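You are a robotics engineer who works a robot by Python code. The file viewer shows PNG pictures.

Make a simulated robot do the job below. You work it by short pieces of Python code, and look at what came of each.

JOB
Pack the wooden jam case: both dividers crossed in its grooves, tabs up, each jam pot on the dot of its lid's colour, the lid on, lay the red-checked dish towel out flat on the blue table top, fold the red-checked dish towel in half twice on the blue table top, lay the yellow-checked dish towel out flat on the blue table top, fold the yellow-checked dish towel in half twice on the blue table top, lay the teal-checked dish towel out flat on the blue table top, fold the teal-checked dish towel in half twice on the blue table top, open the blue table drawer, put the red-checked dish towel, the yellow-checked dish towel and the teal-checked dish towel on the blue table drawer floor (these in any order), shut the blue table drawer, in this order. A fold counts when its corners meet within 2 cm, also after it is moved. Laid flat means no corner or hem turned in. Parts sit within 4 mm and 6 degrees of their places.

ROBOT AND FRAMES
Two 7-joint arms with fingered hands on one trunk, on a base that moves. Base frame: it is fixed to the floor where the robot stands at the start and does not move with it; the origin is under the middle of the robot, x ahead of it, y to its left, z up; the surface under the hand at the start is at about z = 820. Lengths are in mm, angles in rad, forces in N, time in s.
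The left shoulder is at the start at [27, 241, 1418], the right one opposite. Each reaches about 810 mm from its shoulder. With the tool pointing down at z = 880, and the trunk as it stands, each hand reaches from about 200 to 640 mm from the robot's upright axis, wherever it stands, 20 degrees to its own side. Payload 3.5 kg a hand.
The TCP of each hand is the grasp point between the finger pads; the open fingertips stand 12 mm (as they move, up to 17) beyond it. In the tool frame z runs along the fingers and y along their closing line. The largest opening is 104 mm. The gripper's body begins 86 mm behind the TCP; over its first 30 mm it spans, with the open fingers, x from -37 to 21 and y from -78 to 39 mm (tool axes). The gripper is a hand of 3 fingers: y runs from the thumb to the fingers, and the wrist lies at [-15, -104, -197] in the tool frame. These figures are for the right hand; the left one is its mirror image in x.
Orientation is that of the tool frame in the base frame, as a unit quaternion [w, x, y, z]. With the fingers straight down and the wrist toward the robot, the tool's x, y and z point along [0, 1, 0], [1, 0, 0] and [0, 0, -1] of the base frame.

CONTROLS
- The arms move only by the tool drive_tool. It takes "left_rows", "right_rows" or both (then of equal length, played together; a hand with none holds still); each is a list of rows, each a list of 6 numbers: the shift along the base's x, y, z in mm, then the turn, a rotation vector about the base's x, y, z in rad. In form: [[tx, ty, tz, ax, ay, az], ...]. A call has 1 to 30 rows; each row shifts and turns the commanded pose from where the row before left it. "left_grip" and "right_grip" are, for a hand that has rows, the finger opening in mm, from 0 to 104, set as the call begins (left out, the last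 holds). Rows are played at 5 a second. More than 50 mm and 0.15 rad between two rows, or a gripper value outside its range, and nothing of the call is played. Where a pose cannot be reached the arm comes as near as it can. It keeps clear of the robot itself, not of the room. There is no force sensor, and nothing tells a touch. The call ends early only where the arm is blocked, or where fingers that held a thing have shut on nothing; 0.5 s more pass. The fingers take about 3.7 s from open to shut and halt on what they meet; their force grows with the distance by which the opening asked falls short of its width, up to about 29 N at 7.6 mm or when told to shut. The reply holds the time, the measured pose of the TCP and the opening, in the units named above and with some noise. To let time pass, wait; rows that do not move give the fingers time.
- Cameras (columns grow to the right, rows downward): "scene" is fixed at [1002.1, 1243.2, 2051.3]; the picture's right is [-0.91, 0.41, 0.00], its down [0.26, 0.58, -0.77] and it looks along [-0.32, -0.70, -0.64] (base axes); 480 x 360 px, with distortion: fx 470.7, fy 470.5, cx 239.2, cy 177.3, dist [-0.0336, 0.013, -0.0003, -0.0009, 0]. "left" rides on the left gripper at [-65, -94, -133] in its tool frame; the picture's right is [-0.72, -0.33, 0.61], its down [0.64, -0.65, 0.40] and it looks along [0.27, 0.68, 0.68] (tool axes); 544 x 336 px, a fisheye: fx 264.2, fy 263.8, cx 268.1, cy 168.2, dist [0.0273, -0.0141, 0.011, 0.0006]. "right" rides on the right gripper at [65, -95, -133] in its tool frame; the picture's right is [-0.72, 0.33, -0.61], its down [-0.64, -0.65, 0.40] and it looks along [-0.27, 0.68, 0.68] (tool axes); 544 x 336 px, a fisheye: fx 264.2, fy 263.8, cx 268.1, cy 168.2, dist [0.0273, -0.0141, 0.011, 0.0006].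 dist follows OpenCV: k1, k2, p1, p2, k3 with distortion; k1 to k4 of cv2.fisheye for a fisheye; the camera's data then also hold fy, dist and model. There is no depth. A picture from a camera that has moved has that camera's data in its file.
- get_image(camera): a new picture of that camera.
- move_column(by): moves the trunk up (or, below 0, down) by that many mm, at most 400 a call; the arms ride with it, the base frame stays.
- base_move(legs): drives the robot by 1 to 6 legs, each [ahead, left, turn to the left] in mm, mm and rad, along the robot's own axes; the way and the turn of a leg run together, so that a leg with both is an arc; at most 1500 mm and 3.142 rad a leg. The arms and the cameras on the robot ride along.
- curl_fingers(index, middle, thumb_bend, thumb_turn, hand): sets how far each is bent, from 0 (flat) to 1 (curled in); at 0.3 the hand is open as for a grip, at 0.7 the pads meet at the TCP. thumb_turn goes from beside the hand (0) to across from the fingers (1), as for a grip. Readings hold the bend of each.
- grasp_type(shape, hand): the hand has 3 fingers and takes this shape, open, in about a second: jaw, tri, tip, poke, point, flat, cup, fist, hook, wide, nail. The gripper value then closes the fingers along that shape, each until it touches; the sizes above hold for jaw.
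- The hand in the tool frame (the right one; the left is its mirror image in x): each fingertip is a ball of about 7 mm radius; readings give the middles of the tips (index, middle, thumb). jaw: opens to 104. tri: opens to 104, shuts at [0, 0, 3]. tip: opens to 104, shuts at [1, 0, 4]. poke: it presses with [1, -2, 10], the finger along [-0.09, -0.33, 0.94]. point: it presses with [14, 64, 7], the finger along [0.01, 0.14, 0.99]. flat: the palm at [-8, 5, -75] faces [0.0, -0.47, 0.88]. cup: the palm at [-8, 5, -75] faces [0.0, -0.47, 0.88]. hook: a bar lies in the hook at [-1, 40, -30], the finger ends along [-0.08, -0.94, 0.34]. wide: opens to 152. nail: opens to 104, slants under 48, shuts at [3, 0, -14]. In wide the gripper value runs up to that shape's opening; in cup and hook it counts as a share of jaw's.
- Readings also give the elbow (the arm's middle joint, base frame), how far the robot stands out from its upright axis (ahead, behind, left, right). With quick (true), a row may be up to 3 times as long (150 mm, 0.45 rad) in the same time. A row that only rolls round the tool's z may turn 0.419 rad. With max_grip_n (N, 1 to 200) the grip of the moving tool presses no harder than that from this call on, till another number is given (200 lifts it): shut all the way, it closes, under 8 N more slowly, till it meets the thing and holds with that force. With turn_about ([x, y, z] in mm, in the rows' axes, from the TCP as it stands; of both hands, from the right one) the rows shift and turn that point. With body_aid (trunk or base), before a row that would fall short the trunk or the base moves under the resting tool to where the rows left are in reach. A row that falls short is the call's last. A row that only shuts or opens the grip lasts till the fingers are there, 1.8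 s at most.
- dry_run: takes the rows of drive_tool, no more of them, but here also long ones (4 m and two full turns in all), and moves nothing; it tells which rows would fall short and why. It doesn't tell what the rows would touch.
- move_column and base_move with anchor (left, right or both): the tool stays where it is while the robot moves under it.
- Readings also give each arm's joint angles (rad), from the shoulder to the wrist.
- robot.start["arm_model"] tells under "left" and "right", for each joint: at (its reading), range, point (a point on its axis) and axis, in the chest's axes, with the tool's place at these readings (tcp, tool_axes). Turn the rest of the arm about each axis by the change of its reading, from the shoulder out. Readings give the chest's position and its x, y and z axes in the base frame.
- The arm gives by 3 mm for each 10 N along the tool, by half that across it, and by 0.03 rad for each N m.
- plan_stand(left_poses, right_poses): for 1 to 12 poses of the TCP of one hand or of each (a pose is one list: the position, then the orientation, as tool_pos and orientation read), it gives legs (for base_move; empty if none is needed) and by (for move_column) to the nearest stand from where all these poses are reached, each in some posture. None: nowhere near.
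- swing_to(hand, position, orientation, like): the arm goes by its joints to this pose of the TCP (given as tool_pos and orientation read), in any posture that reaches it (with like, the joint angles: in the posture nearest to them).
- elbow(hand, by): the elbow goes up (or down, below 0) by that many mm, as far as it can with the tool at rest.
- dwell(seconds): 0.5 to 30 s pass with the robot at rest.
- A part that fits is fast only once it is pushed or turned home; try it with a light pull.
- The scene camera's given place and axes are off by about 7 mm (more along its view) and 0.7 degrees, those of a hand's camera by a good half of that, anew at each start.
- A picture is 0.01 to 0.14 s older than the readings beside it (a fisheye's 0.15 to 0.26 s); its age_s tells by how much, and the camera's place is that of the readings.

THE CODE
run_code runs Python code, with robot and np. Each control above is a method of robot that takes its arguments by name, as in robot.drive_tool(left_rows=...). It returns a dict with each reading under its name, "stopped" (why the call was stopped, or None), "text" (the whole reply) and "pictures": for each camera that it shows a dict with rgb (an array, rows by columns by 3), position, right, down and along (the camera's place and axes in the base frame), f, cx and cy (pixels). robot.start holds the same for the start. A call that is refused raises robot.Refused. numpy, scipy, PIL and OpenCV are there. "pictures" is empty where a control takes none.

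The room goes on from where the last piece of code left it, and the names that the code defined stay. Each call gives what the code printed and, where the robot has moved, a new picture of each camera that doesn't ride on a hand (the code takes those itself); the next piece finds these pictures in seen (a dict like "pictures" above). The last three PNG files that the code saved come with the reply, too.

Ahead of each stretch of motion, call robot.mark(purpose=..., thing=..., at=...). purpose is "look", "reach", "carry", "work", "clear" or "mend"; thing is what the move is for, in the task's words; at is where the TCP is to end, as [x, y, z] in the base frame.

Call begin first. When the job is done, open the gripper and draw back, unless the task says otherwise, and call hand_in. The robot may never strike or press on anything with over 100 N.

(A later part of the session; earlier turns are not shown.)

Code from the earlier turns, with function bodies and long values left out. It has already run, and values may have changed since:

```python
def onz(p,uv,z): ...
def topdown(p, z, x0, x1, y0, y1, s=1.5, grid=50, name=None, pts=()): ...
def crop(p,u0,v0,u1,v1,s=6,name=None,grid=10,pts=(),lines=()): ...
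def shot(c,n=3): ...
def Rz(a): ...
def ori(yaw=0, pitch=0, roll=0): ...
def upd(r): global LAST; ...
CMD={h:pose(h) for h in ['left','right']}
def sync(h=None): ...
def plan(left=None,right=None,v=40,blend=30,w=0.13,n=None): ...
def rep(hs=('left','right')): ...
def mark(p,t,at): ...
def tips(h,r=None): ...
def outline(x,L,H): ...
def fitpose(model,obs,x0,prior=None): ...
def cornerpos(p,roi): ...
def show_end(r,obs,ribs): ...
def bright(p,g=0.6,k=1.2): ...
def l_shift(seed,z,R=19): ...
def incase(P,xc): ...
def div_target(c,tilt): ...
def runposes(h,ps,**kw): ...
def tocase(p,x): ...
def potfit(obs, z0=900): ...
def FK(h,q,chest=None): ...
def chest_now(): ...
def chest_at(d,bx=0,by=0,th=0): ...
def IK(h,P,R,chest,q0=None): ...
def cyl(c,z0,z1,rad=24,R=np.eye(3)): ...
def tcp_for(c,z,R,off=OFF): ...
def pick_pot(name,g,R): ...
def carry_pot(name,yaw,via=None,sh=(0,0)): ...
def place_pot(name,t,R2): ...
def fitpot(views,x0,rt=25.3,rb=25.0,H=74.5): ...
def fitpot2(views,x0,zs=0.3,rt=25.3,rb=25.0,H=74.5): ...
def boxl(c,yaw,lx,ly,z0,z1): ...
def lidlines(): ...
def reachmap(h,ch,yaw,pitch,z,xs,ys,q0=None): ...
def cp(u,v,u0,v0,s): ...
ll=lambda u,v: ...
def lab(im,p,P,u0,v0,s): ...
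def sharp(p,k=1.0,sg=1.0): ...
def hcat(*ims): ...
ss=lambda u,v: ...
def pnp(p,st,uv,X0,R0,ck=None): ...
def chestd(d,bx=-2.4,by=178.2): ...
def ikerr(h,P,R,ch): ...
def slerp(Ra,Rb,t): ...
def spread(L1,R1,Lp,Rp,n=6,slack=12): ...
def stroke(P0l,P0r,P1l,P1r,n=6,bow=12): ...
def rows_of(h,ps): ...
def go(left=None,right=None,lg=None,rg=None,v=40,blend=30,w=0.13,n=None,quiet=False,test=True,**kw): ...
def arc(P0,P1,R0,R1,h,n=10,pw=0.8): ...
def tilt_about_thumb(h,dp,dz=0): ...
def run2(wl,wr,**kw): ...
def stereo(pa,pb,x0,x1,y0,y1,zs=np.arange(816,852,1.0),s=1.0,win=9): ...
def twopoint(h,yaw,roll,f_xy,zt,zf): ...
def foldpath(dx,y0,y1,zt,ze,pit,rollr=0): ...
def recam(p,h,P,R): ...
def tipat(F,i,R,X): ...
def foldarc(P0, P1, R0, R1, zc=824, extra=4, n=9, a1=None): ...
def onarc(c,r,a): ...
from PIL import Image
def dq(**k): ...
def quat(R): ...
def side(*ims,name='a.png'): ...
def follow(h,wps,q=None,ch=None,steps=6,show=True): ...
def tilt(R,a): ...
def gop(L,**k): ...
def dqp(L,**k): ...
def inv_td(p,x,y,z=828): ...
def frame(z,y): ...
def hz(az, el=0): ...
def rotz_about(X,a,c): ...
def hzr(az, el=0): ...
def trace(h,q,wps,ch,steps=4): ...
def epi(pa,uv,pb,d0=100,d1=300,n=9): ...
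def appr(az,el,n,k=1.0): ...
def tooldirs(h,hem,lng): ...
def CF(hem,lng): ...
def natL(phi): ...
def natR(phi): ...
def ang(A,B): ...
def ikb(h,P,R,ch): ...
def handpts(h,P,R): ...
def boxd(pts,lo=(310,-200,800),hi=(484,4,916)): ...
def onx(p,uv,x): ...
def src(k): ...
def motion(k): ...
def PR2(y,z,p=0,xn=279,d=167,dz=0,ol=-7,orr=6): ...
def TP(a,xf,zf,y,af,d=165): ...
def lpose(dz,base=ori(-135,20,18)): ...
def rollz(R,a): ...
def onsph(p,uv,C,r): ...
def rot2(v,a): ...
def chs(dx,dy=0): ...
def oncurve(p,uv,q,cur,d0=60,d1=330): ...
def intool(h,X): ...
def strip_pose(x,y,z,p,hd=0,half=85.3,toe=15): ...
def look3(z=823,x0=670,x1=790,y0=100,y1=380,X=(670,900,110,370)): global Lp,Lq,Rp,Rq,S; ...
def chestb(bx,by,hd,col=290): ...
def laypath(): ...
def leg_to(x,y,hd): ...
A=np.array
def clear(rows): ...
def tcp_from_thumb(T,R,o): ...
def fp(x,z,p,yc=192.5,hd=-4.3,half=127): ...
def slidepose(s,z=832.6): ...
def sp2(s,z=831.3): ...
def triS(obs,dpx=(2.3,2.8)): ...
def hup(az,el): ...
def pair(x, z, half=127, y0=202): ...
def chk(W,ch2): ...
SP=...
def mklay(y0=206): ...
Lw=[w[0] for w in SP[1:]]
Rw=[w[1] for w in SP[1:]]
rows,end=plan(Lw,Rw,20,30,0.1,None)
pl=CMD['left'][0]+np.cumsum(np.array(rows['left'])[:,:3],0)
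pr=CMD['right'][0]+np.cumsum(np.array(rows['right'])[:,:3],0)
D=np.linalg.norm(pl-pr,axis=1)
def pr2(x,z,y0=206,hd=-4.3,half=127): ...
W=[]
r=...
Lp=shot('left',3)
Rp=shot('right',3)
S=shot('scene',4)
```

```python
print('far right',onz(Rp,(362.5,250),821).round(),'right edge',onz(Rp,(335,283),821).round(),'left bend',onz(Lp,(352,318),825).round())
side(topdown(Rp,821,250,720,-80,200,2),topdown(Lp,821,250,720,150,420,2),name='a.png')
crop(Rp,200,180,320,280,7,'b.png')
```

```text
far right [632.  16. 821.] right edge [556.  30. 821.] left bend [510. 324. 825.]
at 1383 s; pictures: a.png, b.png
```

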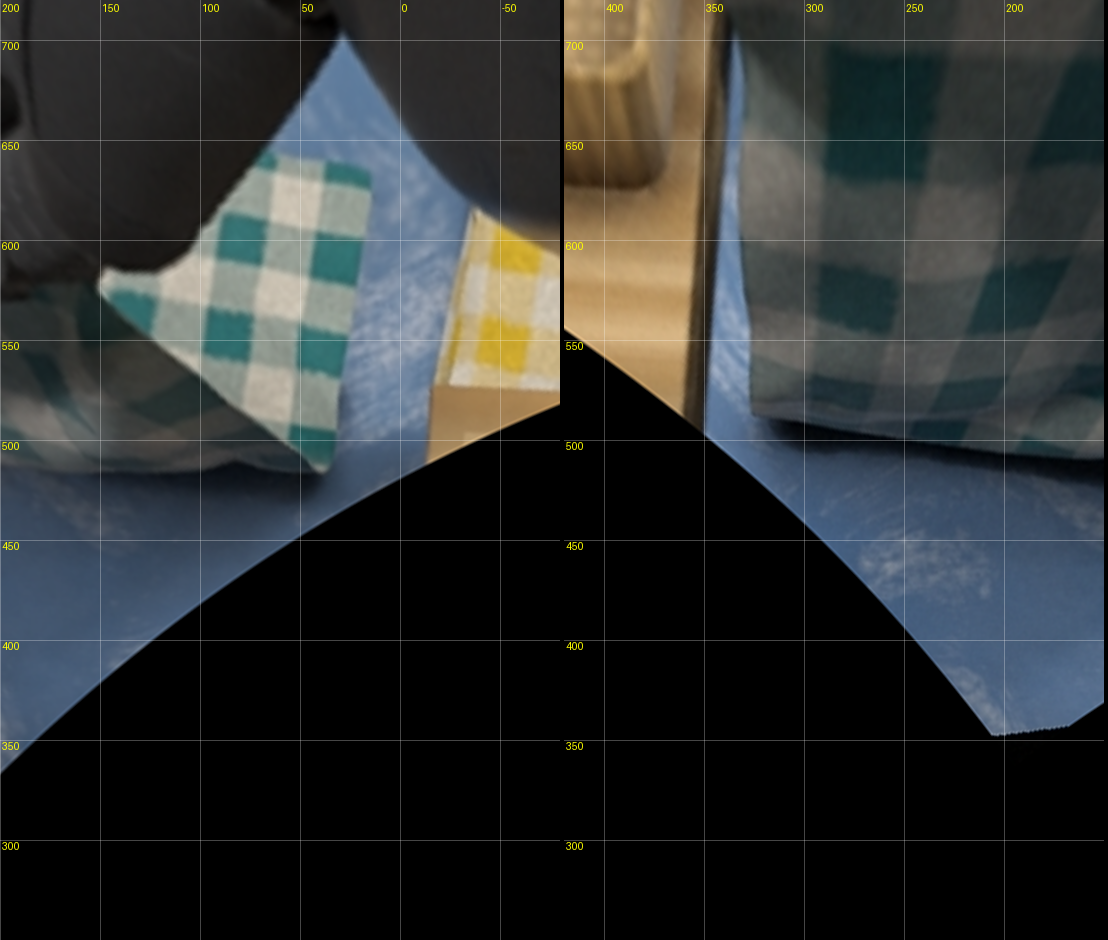

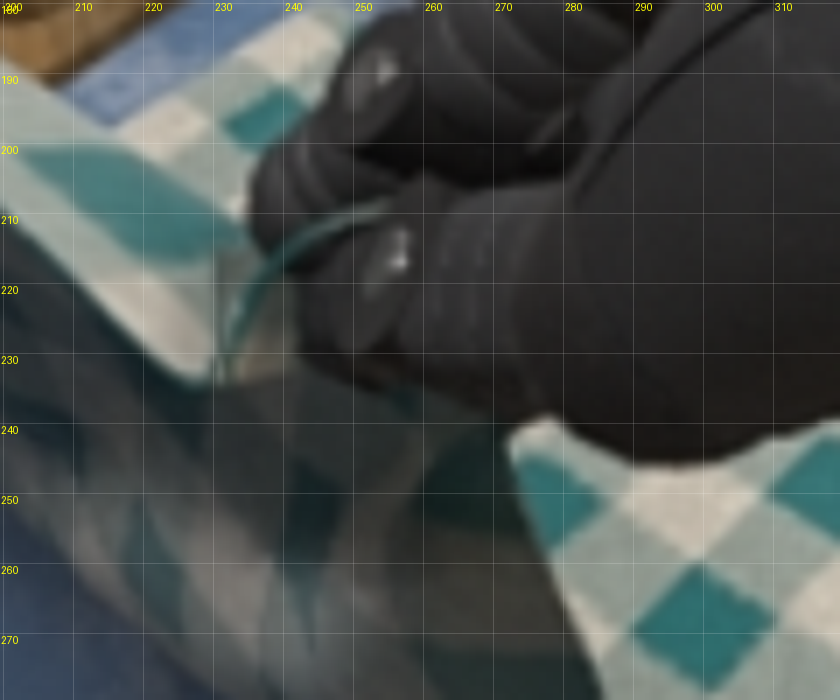

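```python
W=[((A([440,314,995.]),ori(-13,23,-11)),(A([413,71,996.]),ori(27,8,36))),
   ((A([366,321,910.]),ori(-22,20,-10)),(A([326,79,912.]),ori(52,13,12))),
   ((A([322,325,866.]),ori(-28,18,-8)),(A([277,83,868.]),ori(62,22,3))),
   ((A([296,327,840.]),ori(-30,18,-5)),(A([247,85,846.]),ori(70,32,0)))]
print([round(np.linalg.norm(a[0]-b[0])) for a,b in W])
chk([(CMD['left'],CMD['right'])]+W,chest_now())
print(dq(left=[a for a,b in W],right=[b for a,b in W],v=15))
```

```text
[244, 245, 246, 247]
left [440. 314. 995.] [ 1.06  0.81 -0.67  2.13  0.72 -1.19  0.79] 0.0 [136. 601. 999.]
left [366. 321. 910.] [ 0.75  1.02 -0.68  2.3   0.71 -0.94  0.75] 0.0 [ 64. 642. 992.]
left [322. 325. 866.] [ 0.6   1.13 -0.71  2.37  0.65 -0.8   0.71] 0.0 [  31.  659. 1000.]
left [296. 327. 840.] [ 0.46  1.16 -0.72  2.42  0.48 -0.76  0.75] 0.0 [ 12. 663. 999.]
right [413.  71. 996.] [ 1.68  0.88 -1.44  1.8   1.74 -0.68  0.52] 0.0 [ 168. -302. 1112.]
right [326.  79. 912.] [ 1.61  0.95 -1.57  2.13  1.33 -0.62  0.38] 0.0 [ 151. -316. 1095.]
right [277.  83. 868.] [ 1.36  1.05 -1.58  2.31  0.87 -0.43  0.41] 0.0 [ 115. -335. 1058.]
right [247.  85. 846.] [ 1.23  1.12 -1.66  2.29  0.75 -0.11  0.27] 0.0 [  89. -346. 1044.]
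[(87, 212), (29, 195), (20, 195), (39, 200)]
every row is in reach
at 1383 s; pictures: scene
```

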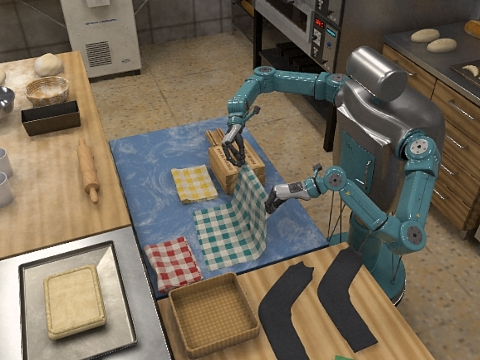

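```python
mark('work','teal-checked dish towel',[247,85,846])
gop(W,v=15,blend=12,w=0.1)
Lp=shot('left',3);Rp=shot('right',3);S=shot('scene',4)
side(Image.fromarray(Lp['rgb']),Image.fromarray(Rp['rgb']),name='b.png')
topdown(S,821,180,760,-40,400,2,name='a.png')
side(topdown(Lp,821,190,420,20,400,2),topdown(Rp,821,190,420,20,400,2),name='c.png')
```

```text
t 1387.3 rows 20 stopped None
left [295.8 326.3 840.5] [-30.   18.   -5.1] w 0.0 err [-0.2 -0.7  0.5] [-0.1  0.1 -0.1] q [0.47, 1.16, -0.72, 2.42, 0.48, -0.76, 0.75] elb [12.0, 663.0, 998.0]
right [246.3  84.2 845.9] [69.8 32.   0.3] w 0.0 err [-0.7 -0.8 -0.1] [ 0.1  0.2 -0.1] q [1.25, 1.12, -1.67, 2.29, 0.74, -0.11, 0.29] elb [89.0, -347.0, 1045.0]
at 1387 s; pictures: scene, b.png, a.png, c.png
```

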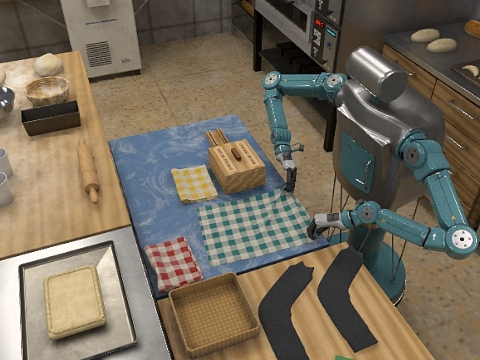

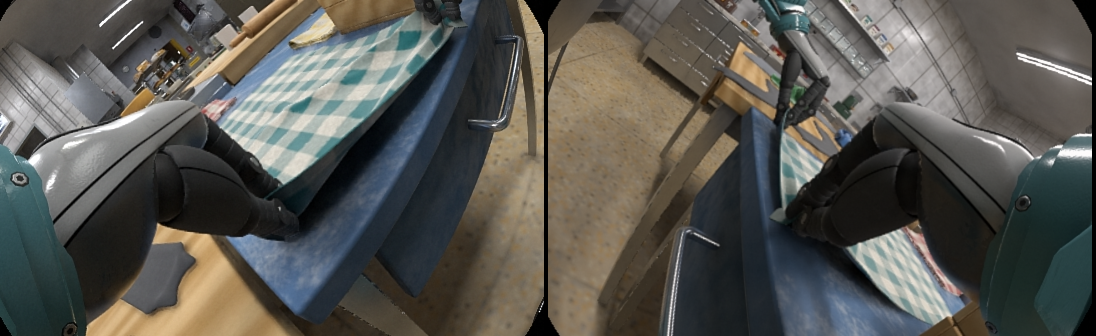

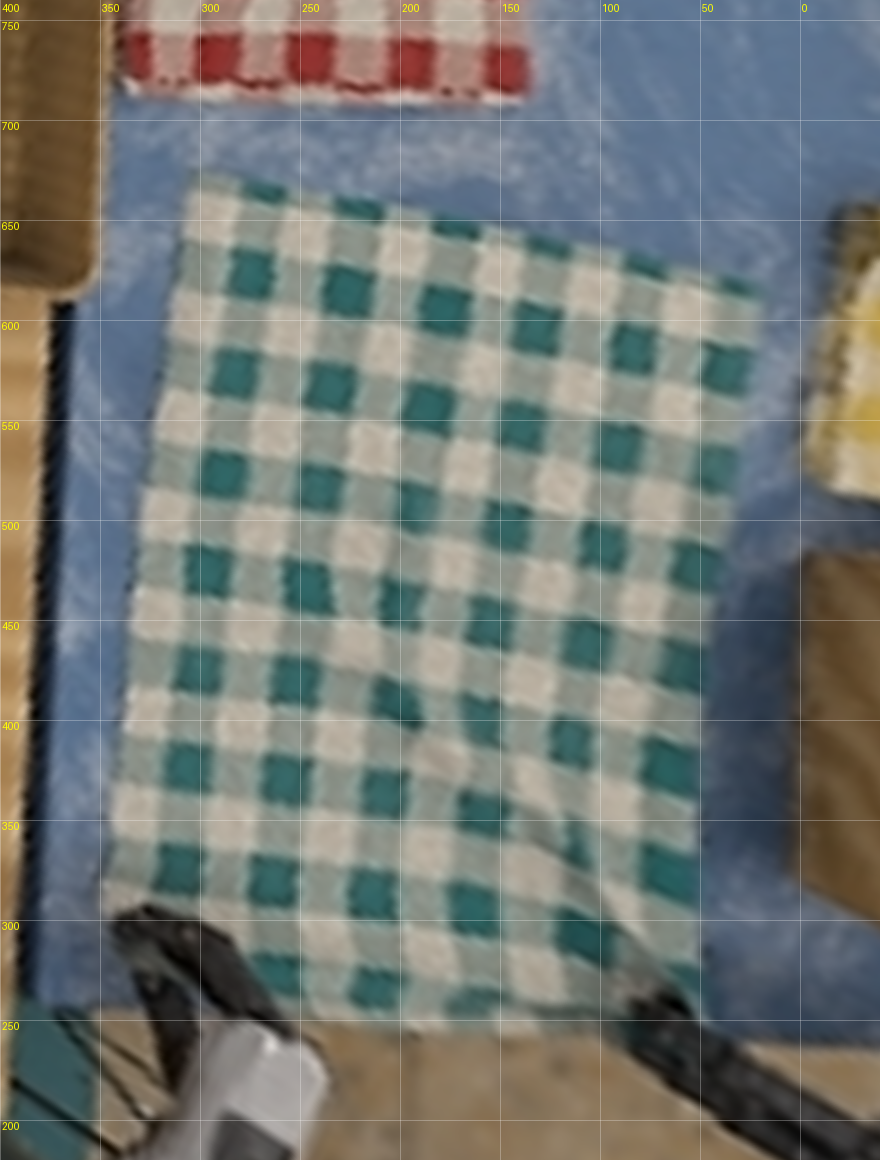

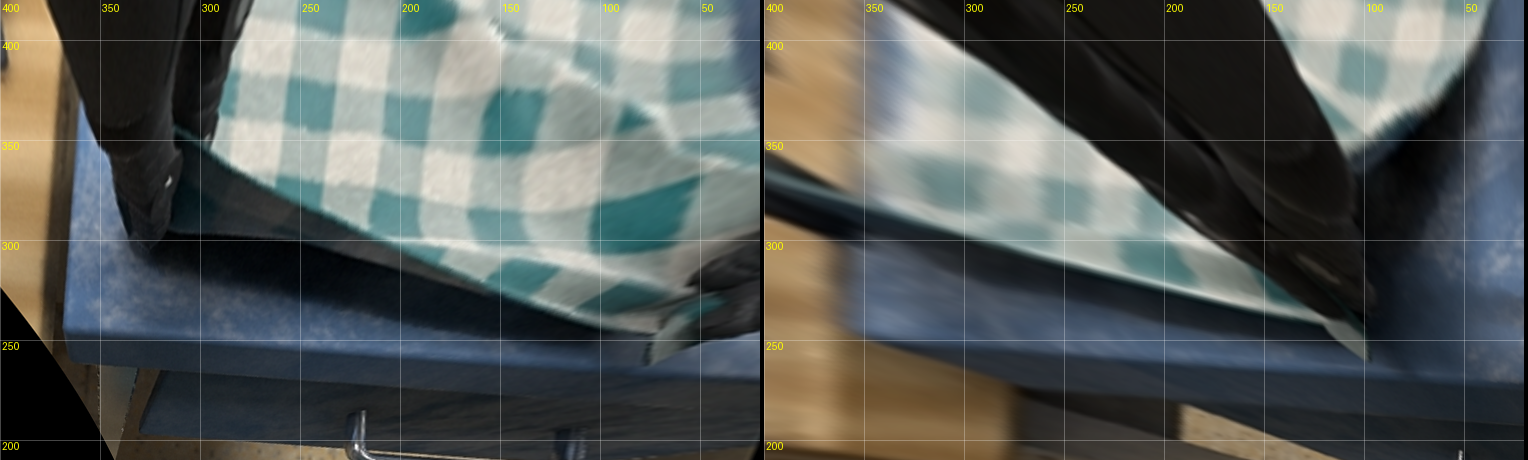

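```python
R0=CMD['right'][1]; RS=ori(5,0,0)
Rw=[(A([228,70,853.]),R0),(A([235,75,900.]),ori(55,20,0)),(A([400,85,915.]),ori(15,5,0)),(A([550,58,868.]),RS),(A([550,58,842.]),RS)]
print(dq(right=Rw+[(A([588,70,830.]),ori(12,0,0))],v=35)); follow('right',Rw+[(A([588,70,830.]),ori(12,0,0))])
rows,end=plan(None,Rw,30,12,0.13,None); c,_=clear(rows); print(c); assert min(c)>=15
mark('mend','teal-checked dish towel',[588,70,830])
go(right=[(A([245,83,847.]),R0)],rg=22,n=5,quiet=True)
go(right=Rw[:2],v=14,blend=8,quiet=True)
Lq_=shot('left',1)
go(right=Rw[2:],v=35,blend=15)
Lp=shot('left',3);Rp=shot('right',3);S=shot('scene',4)
side(Image.fromarray(Lp['rgb']),Image.fromarray(Rp['rgb']),name='b.png')
topdown(S,821,180,760,-40,400,2,name='a.png')
topdown(Rp,821,420,720,-60,340,2.5,name='c.png',pts=tips('right'))
```

```text
right hand would fall short: row 3, 4 (row 3: joint 4 at its end (1 is at the shoulder); short by 4.0 mm and 0.017 rad; another posture of the arm reaches the last pose; with body_aid the robot looks 
   [228.  70. 853.] [ 1.25  1.21 -1.69  2.36  0.73 -0.09  0.27] 0.0 [  70. -359. 1057.]
   [235.  75. 900.] [ 2.25  0.87 -2.49  2.48 -0.07 -0.42  1.73] 22.7 [ 151. -305. 1202.]
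   [400.  85. 915.] [ 2.48  0.21 -2.51  2.03  0.88 -0.62  1.97] 12.0 [ 196. -134. 1303.]
   [550.  58. 868.] [ 2.1   0.13 -2.46  1.21  1.57 -0.56  1.15] 0.0 [ 248. -107. 1202.]
   [550.  58. 842.] [ 2.05  0.11 -2.48  1.18  1.52 -0.52  1.2 ] 0.0 [ 252. -102. 1186.]
   [588.  70. 830.] [ 1.84  0.07 -2.29  0.81  1.75 -0.56  0.65] 0.0 [ 258.  -87. 1130.]
[68, 78, 82, 85, 68, 50, 39, 41, 49, 56, 49, 41, 34, 28, 28, 25, 16]
Traceback (most recent call last):
  File "code657", line 7, in <module>
    go(right=Rw[:2],v=14,blend=8,quiet=True)
    ~~^^^^^^^^^^^^^^^^^^^^^^^^^^^^^^^^^^^^^^
  File "code155", line 8, in go
    if 'every row' not in t: raise RuntimeError('NOT RUN: '+t)
                             ^^^^^^^^^^^^^^^^^^^^^^^^^^^^^^^^^
RuntimeError: NOT RUN: right hand would fall short: row 5, 6, 7 (row 5: joint 4 at its end (1 is at the shoulder); short by 6.0 mm and 0.035 rad; the last pose is in reach with the trunk moved by 50.0 mm; with body_aid the robot looks for a place from which the rows are in reach)
right fingertips at the last pose, as now bent (base frame): [[241.0, 93.0, 902.0], [255.0, 84.0, 902.0], [226.0, 61.0, 890.0]]
at 1389 s; pictures: scene
```

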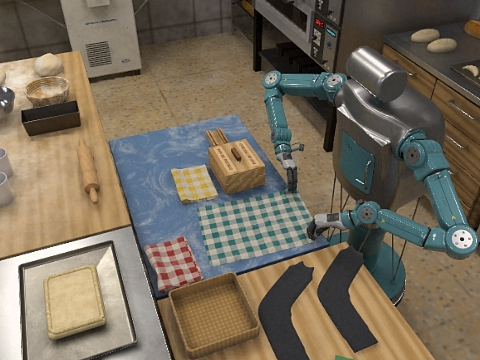

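```python
import time
rep()
print(CMD)
S=shot('scene',4)
crop(S,60,60,420,360,4,'s.png')
topdown(S,818,150,900,-300,450,1.6,name='t.png')
```

```text
left [296.7 326.9 840.5] [-30.   18.1  -5.1] w 0.0 err [ 0.7 -0.1  0.5] [-0.2  0.  -0.1] q [0.47, 1.16, -0.72, 2.42, 0.48, -0.76, 0.75] elb [12.0, 663.0, 999.0]
right [245.4  82.4 846.7] [69.8 31.9  0.1] w 22.7 err [ 0.4 -0.6 -0.3] [-0.   0.1 -0.1] q [1.25, 1.13, -1.68, 2.29, 0.74, -0.11, 0.29] elb [88.0, -348.0, 1047.0]
{'left': (array([296., 327., 840.]), array([[ 0.52,  0.82,  0.22],
       [ 0.85, -0.48, -0.23],
       [-0.08,  0.31, -0.95]])), 'right': (array([245.,  83., 847.]), array([[-0.94,  0.29,  0.18],
       [ 0.34,  0.8 ,  0.5 ],
       [-0.  ,  0.53, -0.85]]))}
at 1389 s; pictures: s.png, t.png
```

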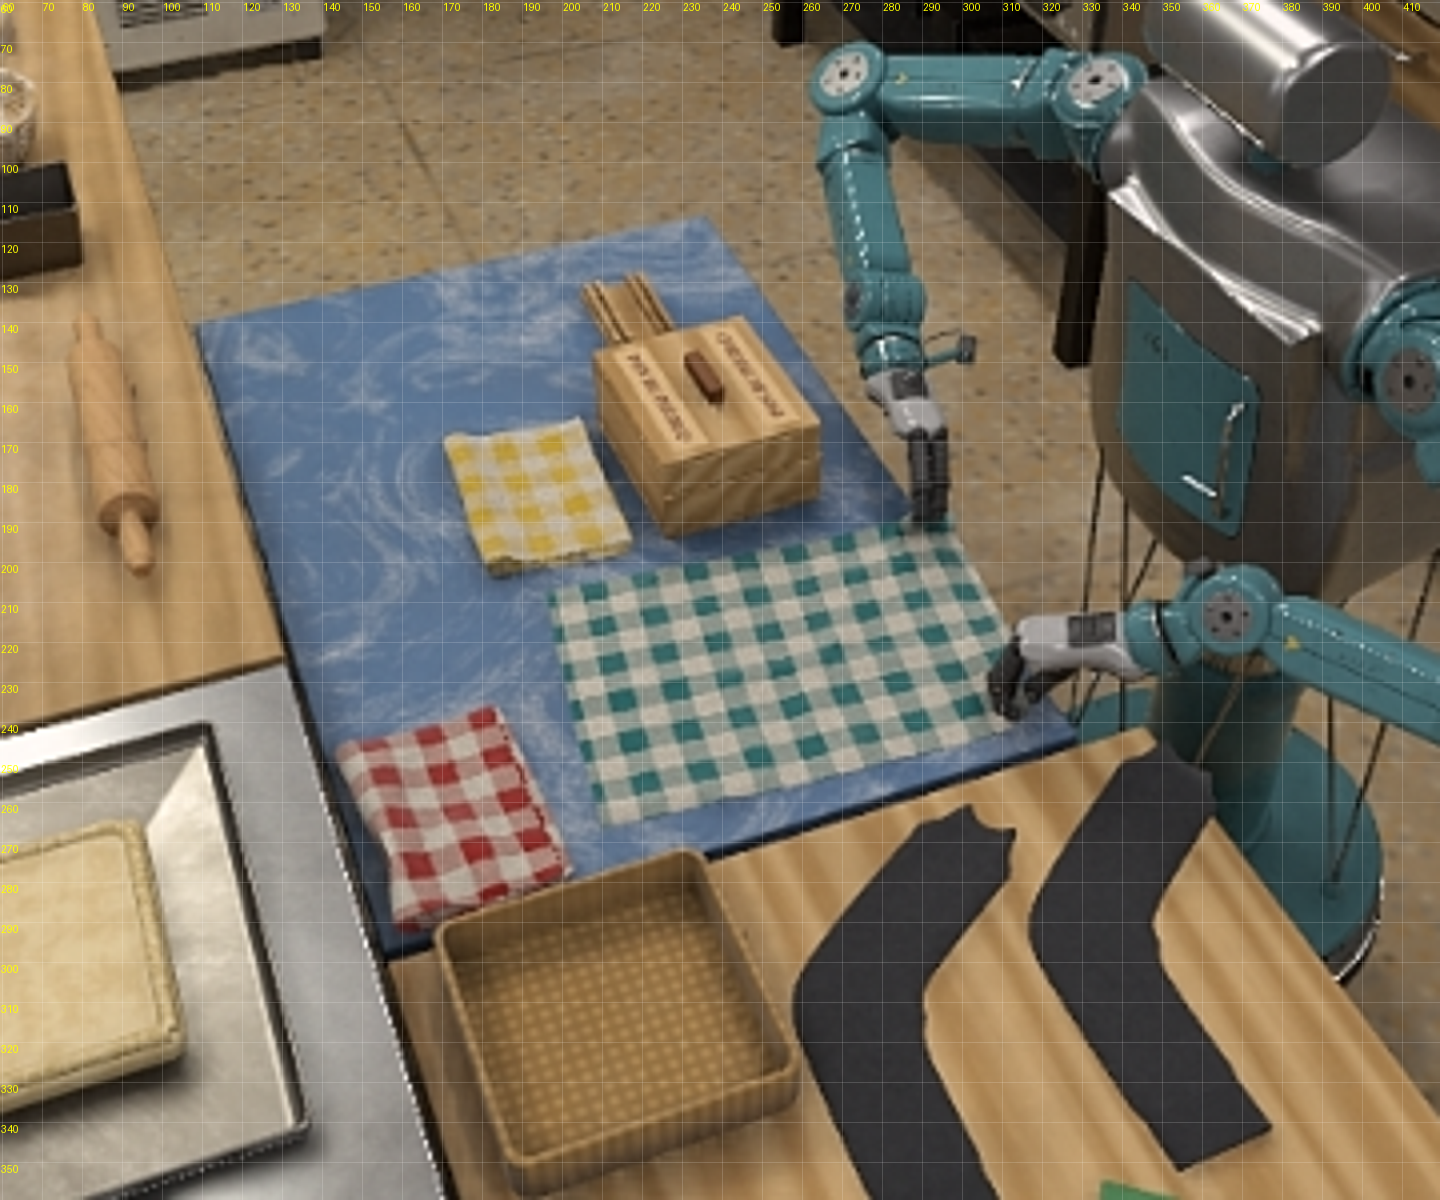

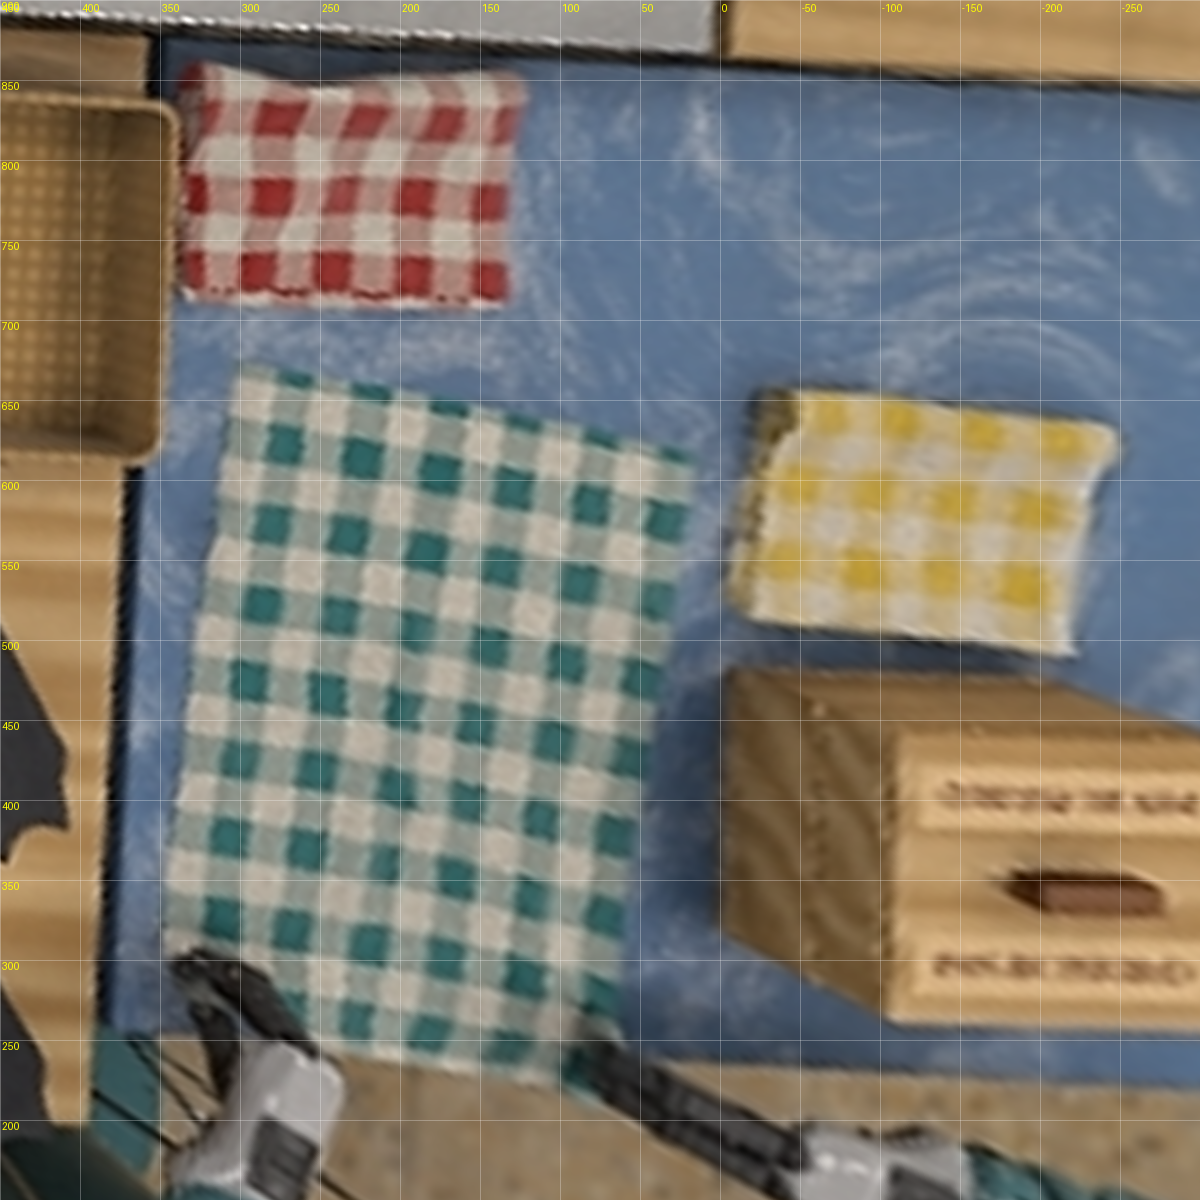

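```python
Lp=shot('left',3); Rp=shot('right',3)
crop(Lp,0,0,544,336,3,'l.png',grid=20)
crop(Rp,0,0,544,336,3,'r.png',grid=20)
print(tips('left'),tips('right'))
```

```text
[[299.21 318.03 837.98]
 [306.11 335.1  835.52]
 [294.23 328.12 836.35]] [[245.35 102.02 853.47]
 [261.88  95.39 853.56]
 [240.47  68.99 834.27]]
at 1389 s; pictures: l.png, r.png
```

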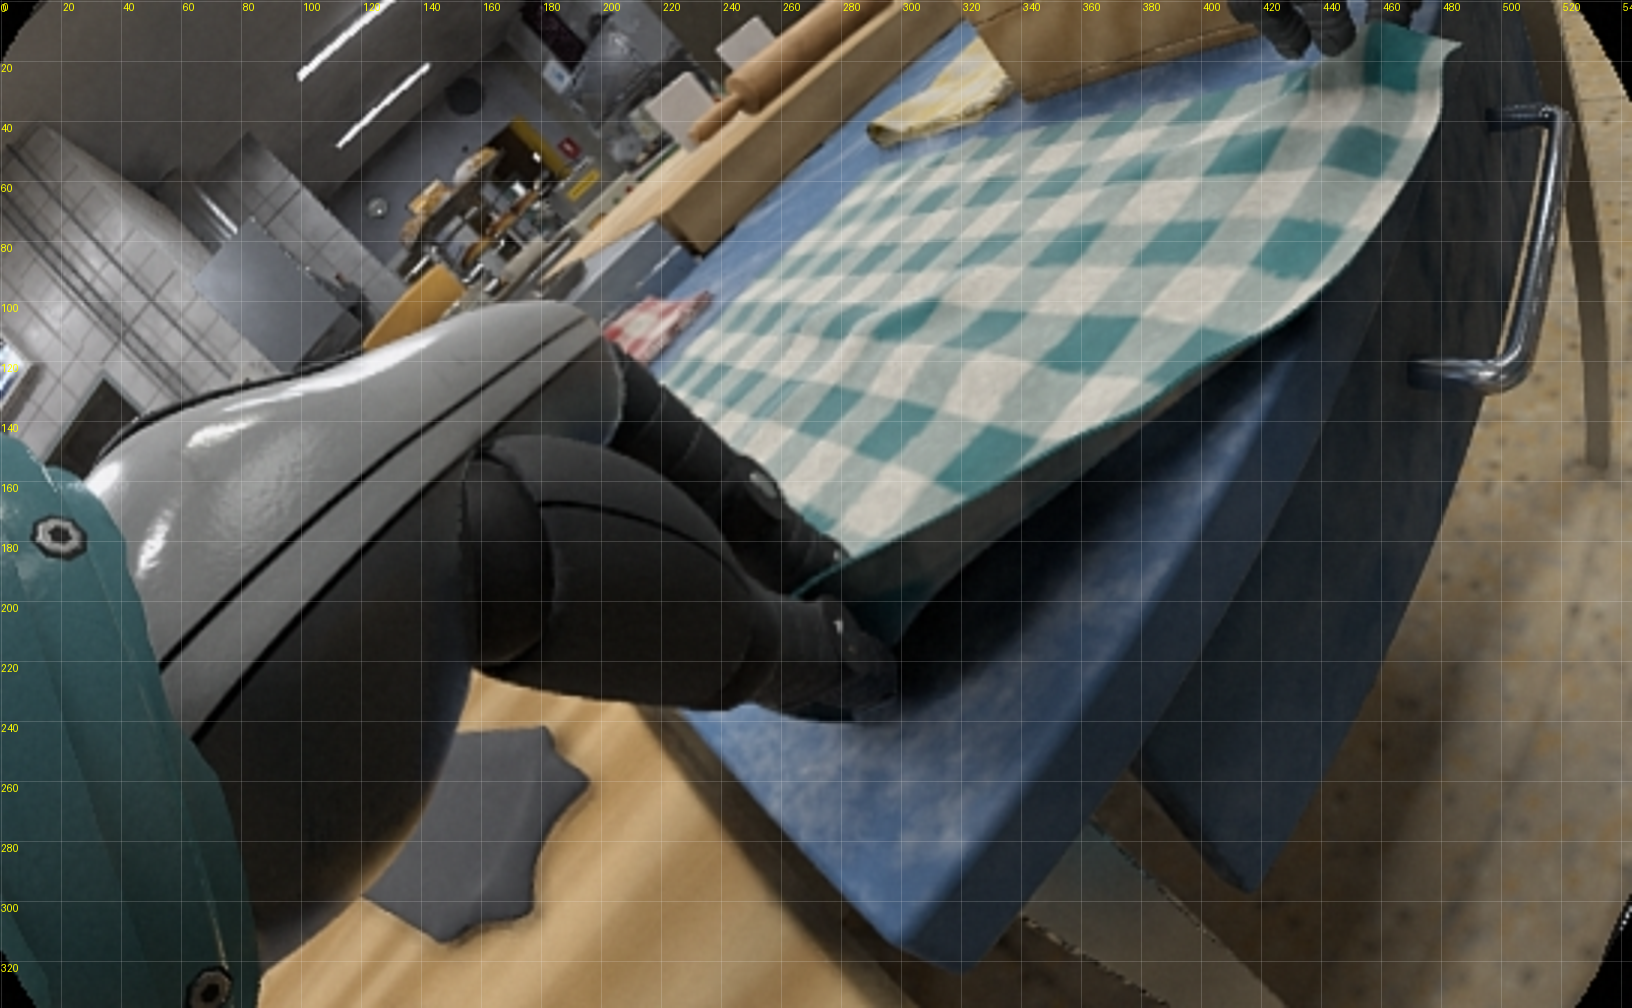

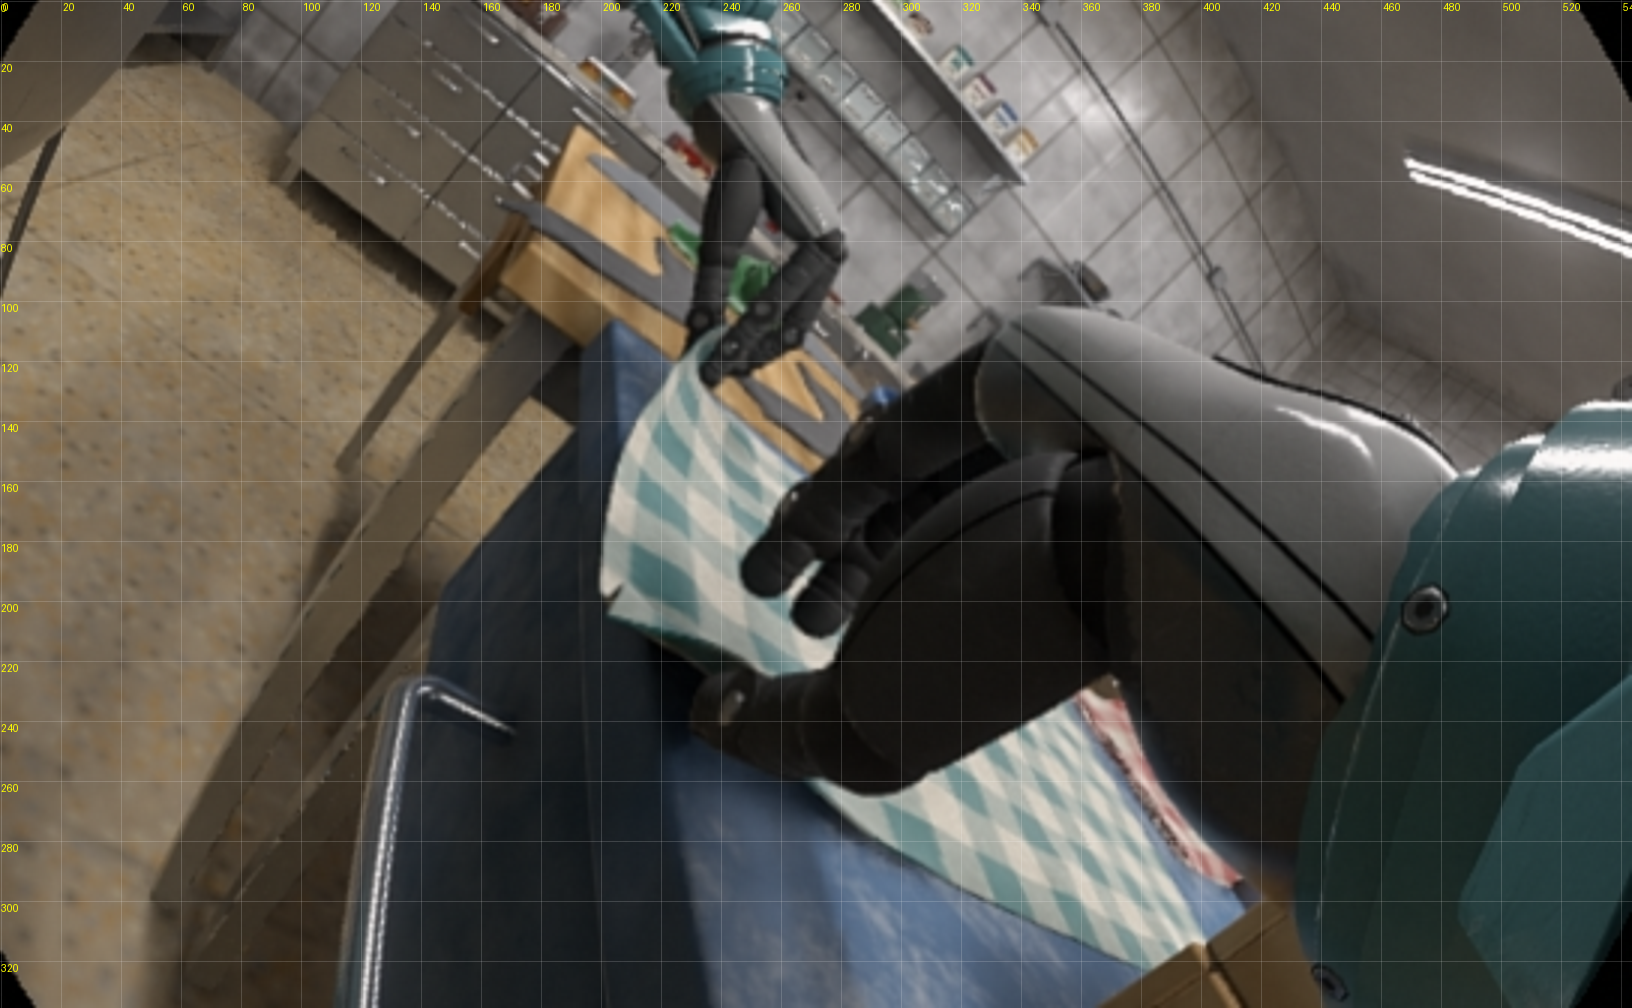

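```python
W=[(A([241,68,853]),ori(70,32,0)),(A([275,74,905]),ori(62,24,0)),(A([400,85,915]),ori(28,6,0)),(A([530,66,885]),ori(8,0,0)),(A([550,58,850]),ori(5,0,0))]
rows,end=plan(None,W,40,25,0.13,None)
print(len(rows['right']),clear(rows))
print(dq(right=W,v=40))
follow('right',W)
```

```text
13 ([62, 48, 34, 25, 29, 36, 44, 49, 43, 37, 31, 30, 23], [])
every row is in reach
   [241.  68. 853.] [ 1.37  1.19 -1.79  2.32  0.77 -0.05  0.26] 0.0 [  80. -356. 1065.]
   [275.  74. 905.] [ 1.46  1.12 -1.59  2.4   0.83 -0.46  0.5 ] 0.0 [ 104. -347. 1078.]
   [400.  85. 915.] [ 1.62  0.67 -1.48  2.02  0.86 -1.15  0.97] 0.0 [ 207. -252. 1090.]
   [530.  66. 885.] [ 1.62  0.38 -1.48  1.33  0.93 -1.14  0.92] 0.0 [ 243. -173. 1086.]
   [550.  58. 850.] [ 1.57  0.33 -1.5   1.19  0.9  -1.07  0.92] 0.0 [ 244. -158. 1070.]
at 1389 s; pictures: scene
```

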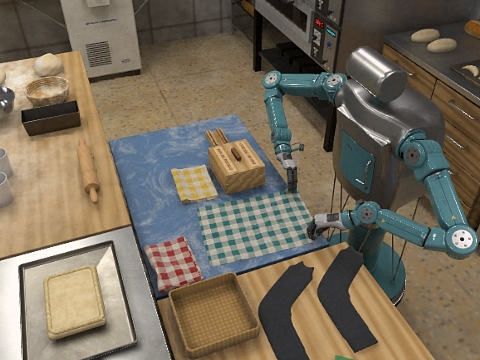

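```python
mark('reach','teal-checked dish towel',[550,58,850])
r=go(right=W,v=40,blend=25)
S=shot('scene',4); Lp=shot('left',3); Rp=shot('right',3)
topdown(S,818,150,900,-100,450,1.6,name='t.png')
crop(Lp,0,0,544,336,3,'l.png',grid=20)
crop(Rp,0,0,544,336,3,'r.png',grid=20)
```

```text
t 1392.1 rows 13 stopped None
right [550.2  56.7 849.3] [ 5.1 -0.  -0.2] w 22.7 err [ 0.2 -1.3 -0.7] [-0.2 -0.   0.1] q [1.55, 0.33, -1.46, 1.19, 0.87, -1.08, 0.9] elb [244.0, -158.0, 1064.0]
at 1392 s; pictures: scene, t.png, l.png, r.png
```

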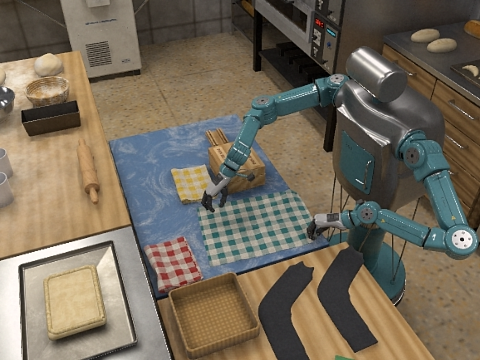

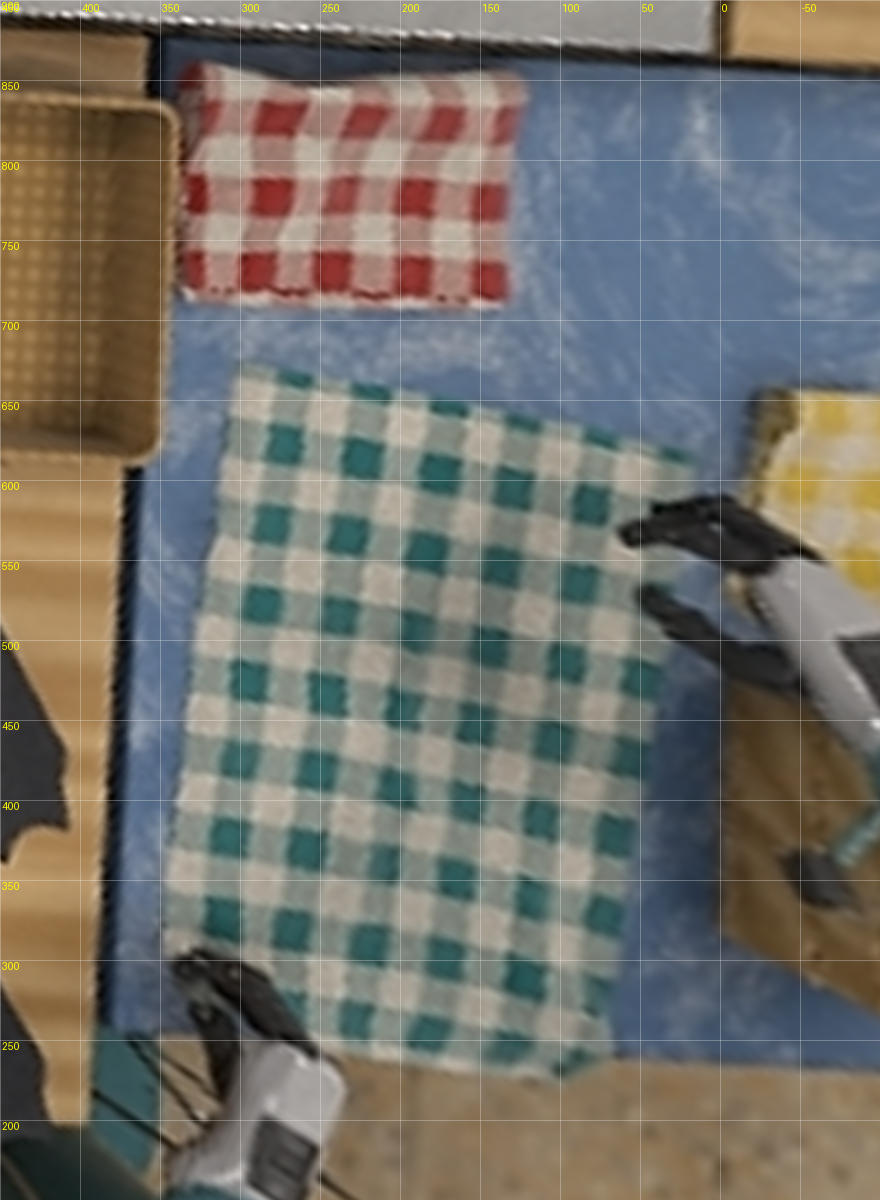

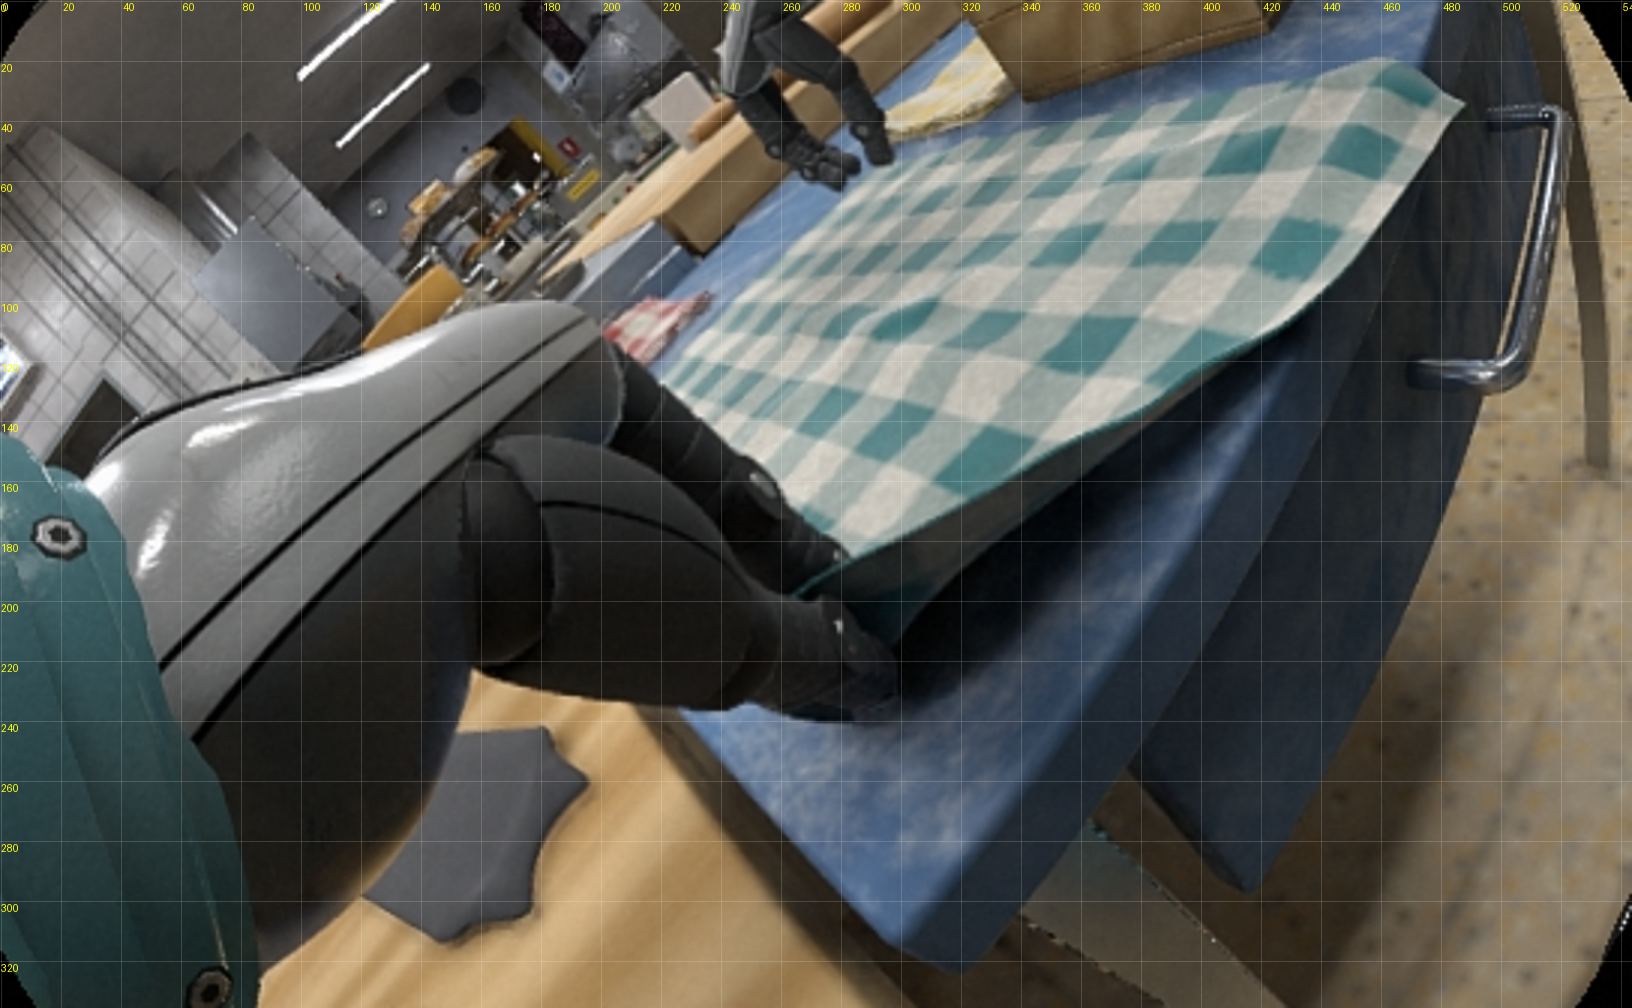

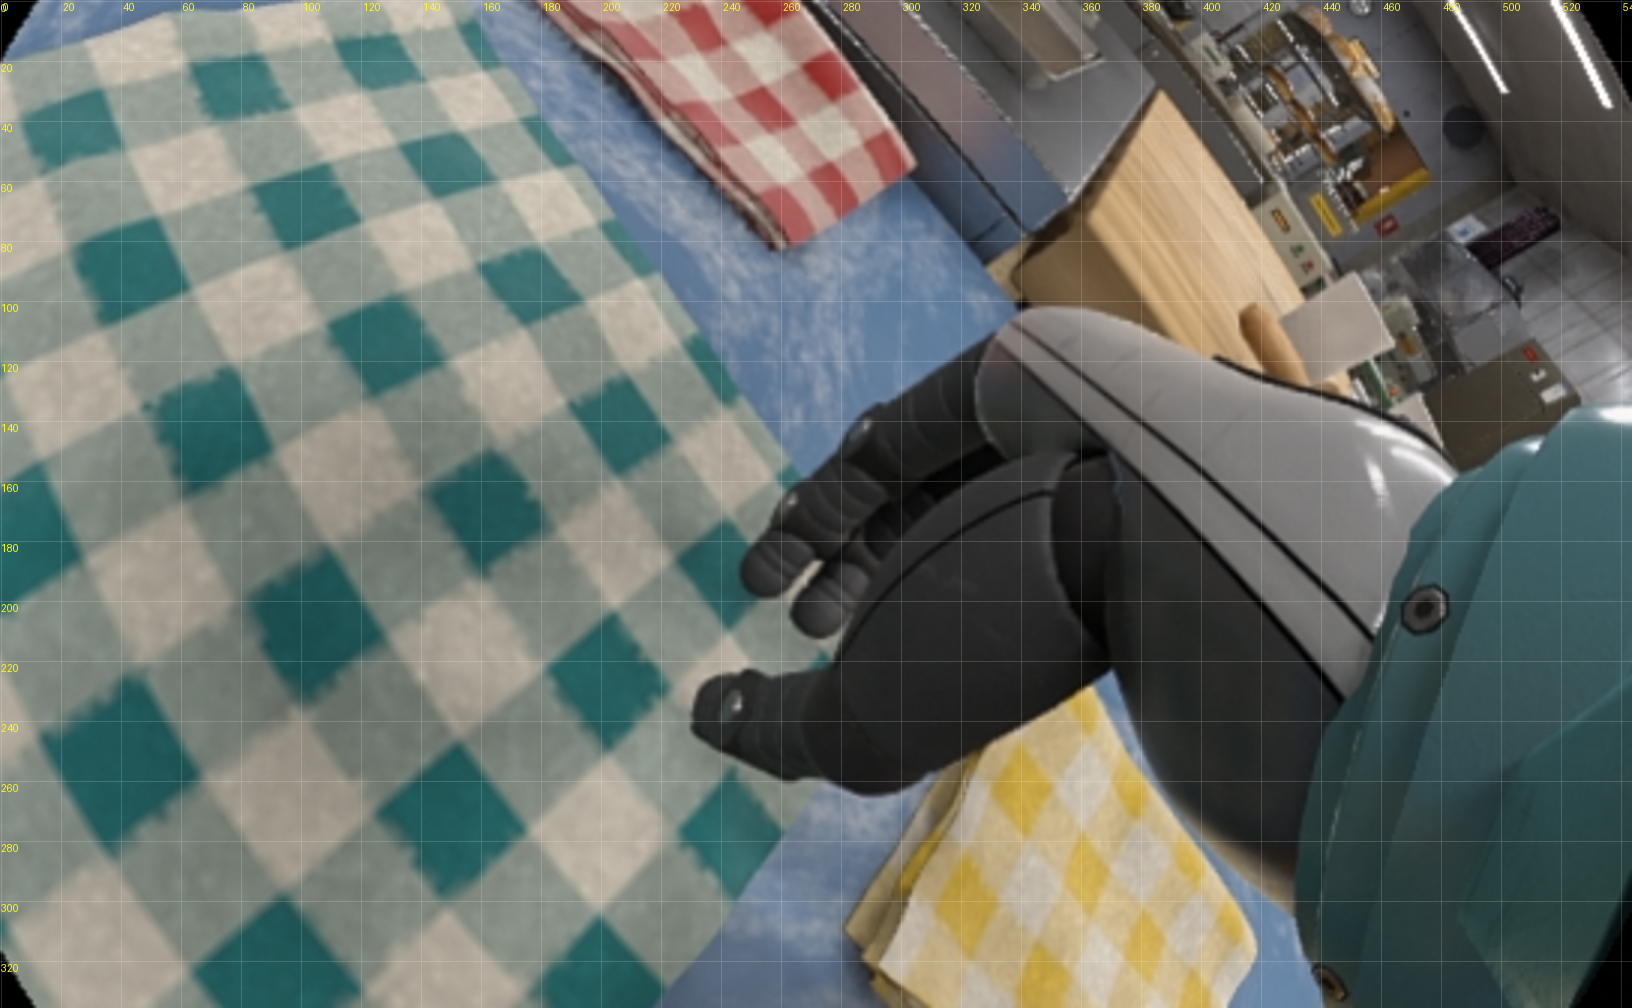

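```python
mark('work','teal-checked dish towel',[589,68,829.5])
r=go(right=[(A([550,58,838]),ori(5,0,0)),(A([550,58,829.5]),ori(5,0,0))],v=8,blend=2)
Lw=[];Rw=[]
for s in (0.33,0.66,1.0):
    th=7*s
    pl=A([296,327,840])+s*A([8,-22,-2])
    off=Rz(th)@A([254,-269,0])
    Lw.append((pl,ori(-30+th,18,-5))); Rw.append((A([pl[0]+off[0],pl[1]+off[1],829.5]),ori(5+th,0,0)))
print(Lw[-1][0],Rw[-1][0])
r=go(left=Lw,right=Rw,v=8,blend=3)
S=shot('scene',4); Lp=shot('left',3); Rp=shot('right',3)
topdown(S,818,150,900,-100,450,1.6,name='t.png')
crop(Lp,0,0,544,336,3,'l.png',grid=20)
crop(Rp,0,0,544,336,3,'r.png',grid=20)
```

```text
t 1393.3 rows 4 stopped None
right [550.5  56.9 832. ] [ 5.2  0.2 -0.1] w 22.9 err [ 0.5 -1.1  2.5] [-0.1 -0.2  0.2] q [1.52, 0.32, -1.47, 1.17, 0.85, -1.05, 0.9] elb [242.0, -156.0, 1055.0]
[304. 305. 838.] [588.89  68.96 829.5 ]
t 1395.0 rows 7 stopped None
left [304.3 305.  838.4] [-22.9  18.   -5. ] w 0.0 err [0.3 0.  0.4] [ 0.  -0.   0.2] q [0.47, 0.98, -0.73, 2.44, 0.31, -1.0, 0.84] elb [25.0, 633.0, 952.0]
right [588.5  68.  832.3] [12.   0.1 -0.2] w 22.3 err [-0.4 -1.   2.8] [-0.1 -0.2  0. ] q [1.53, 0.17, -1.42, 0.81, 1.0, -0.92, 0.55] elb [250.0, -110.0, 1058.0]
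at 1395 s; pictures: scene, t.png, l.png, r.png
```

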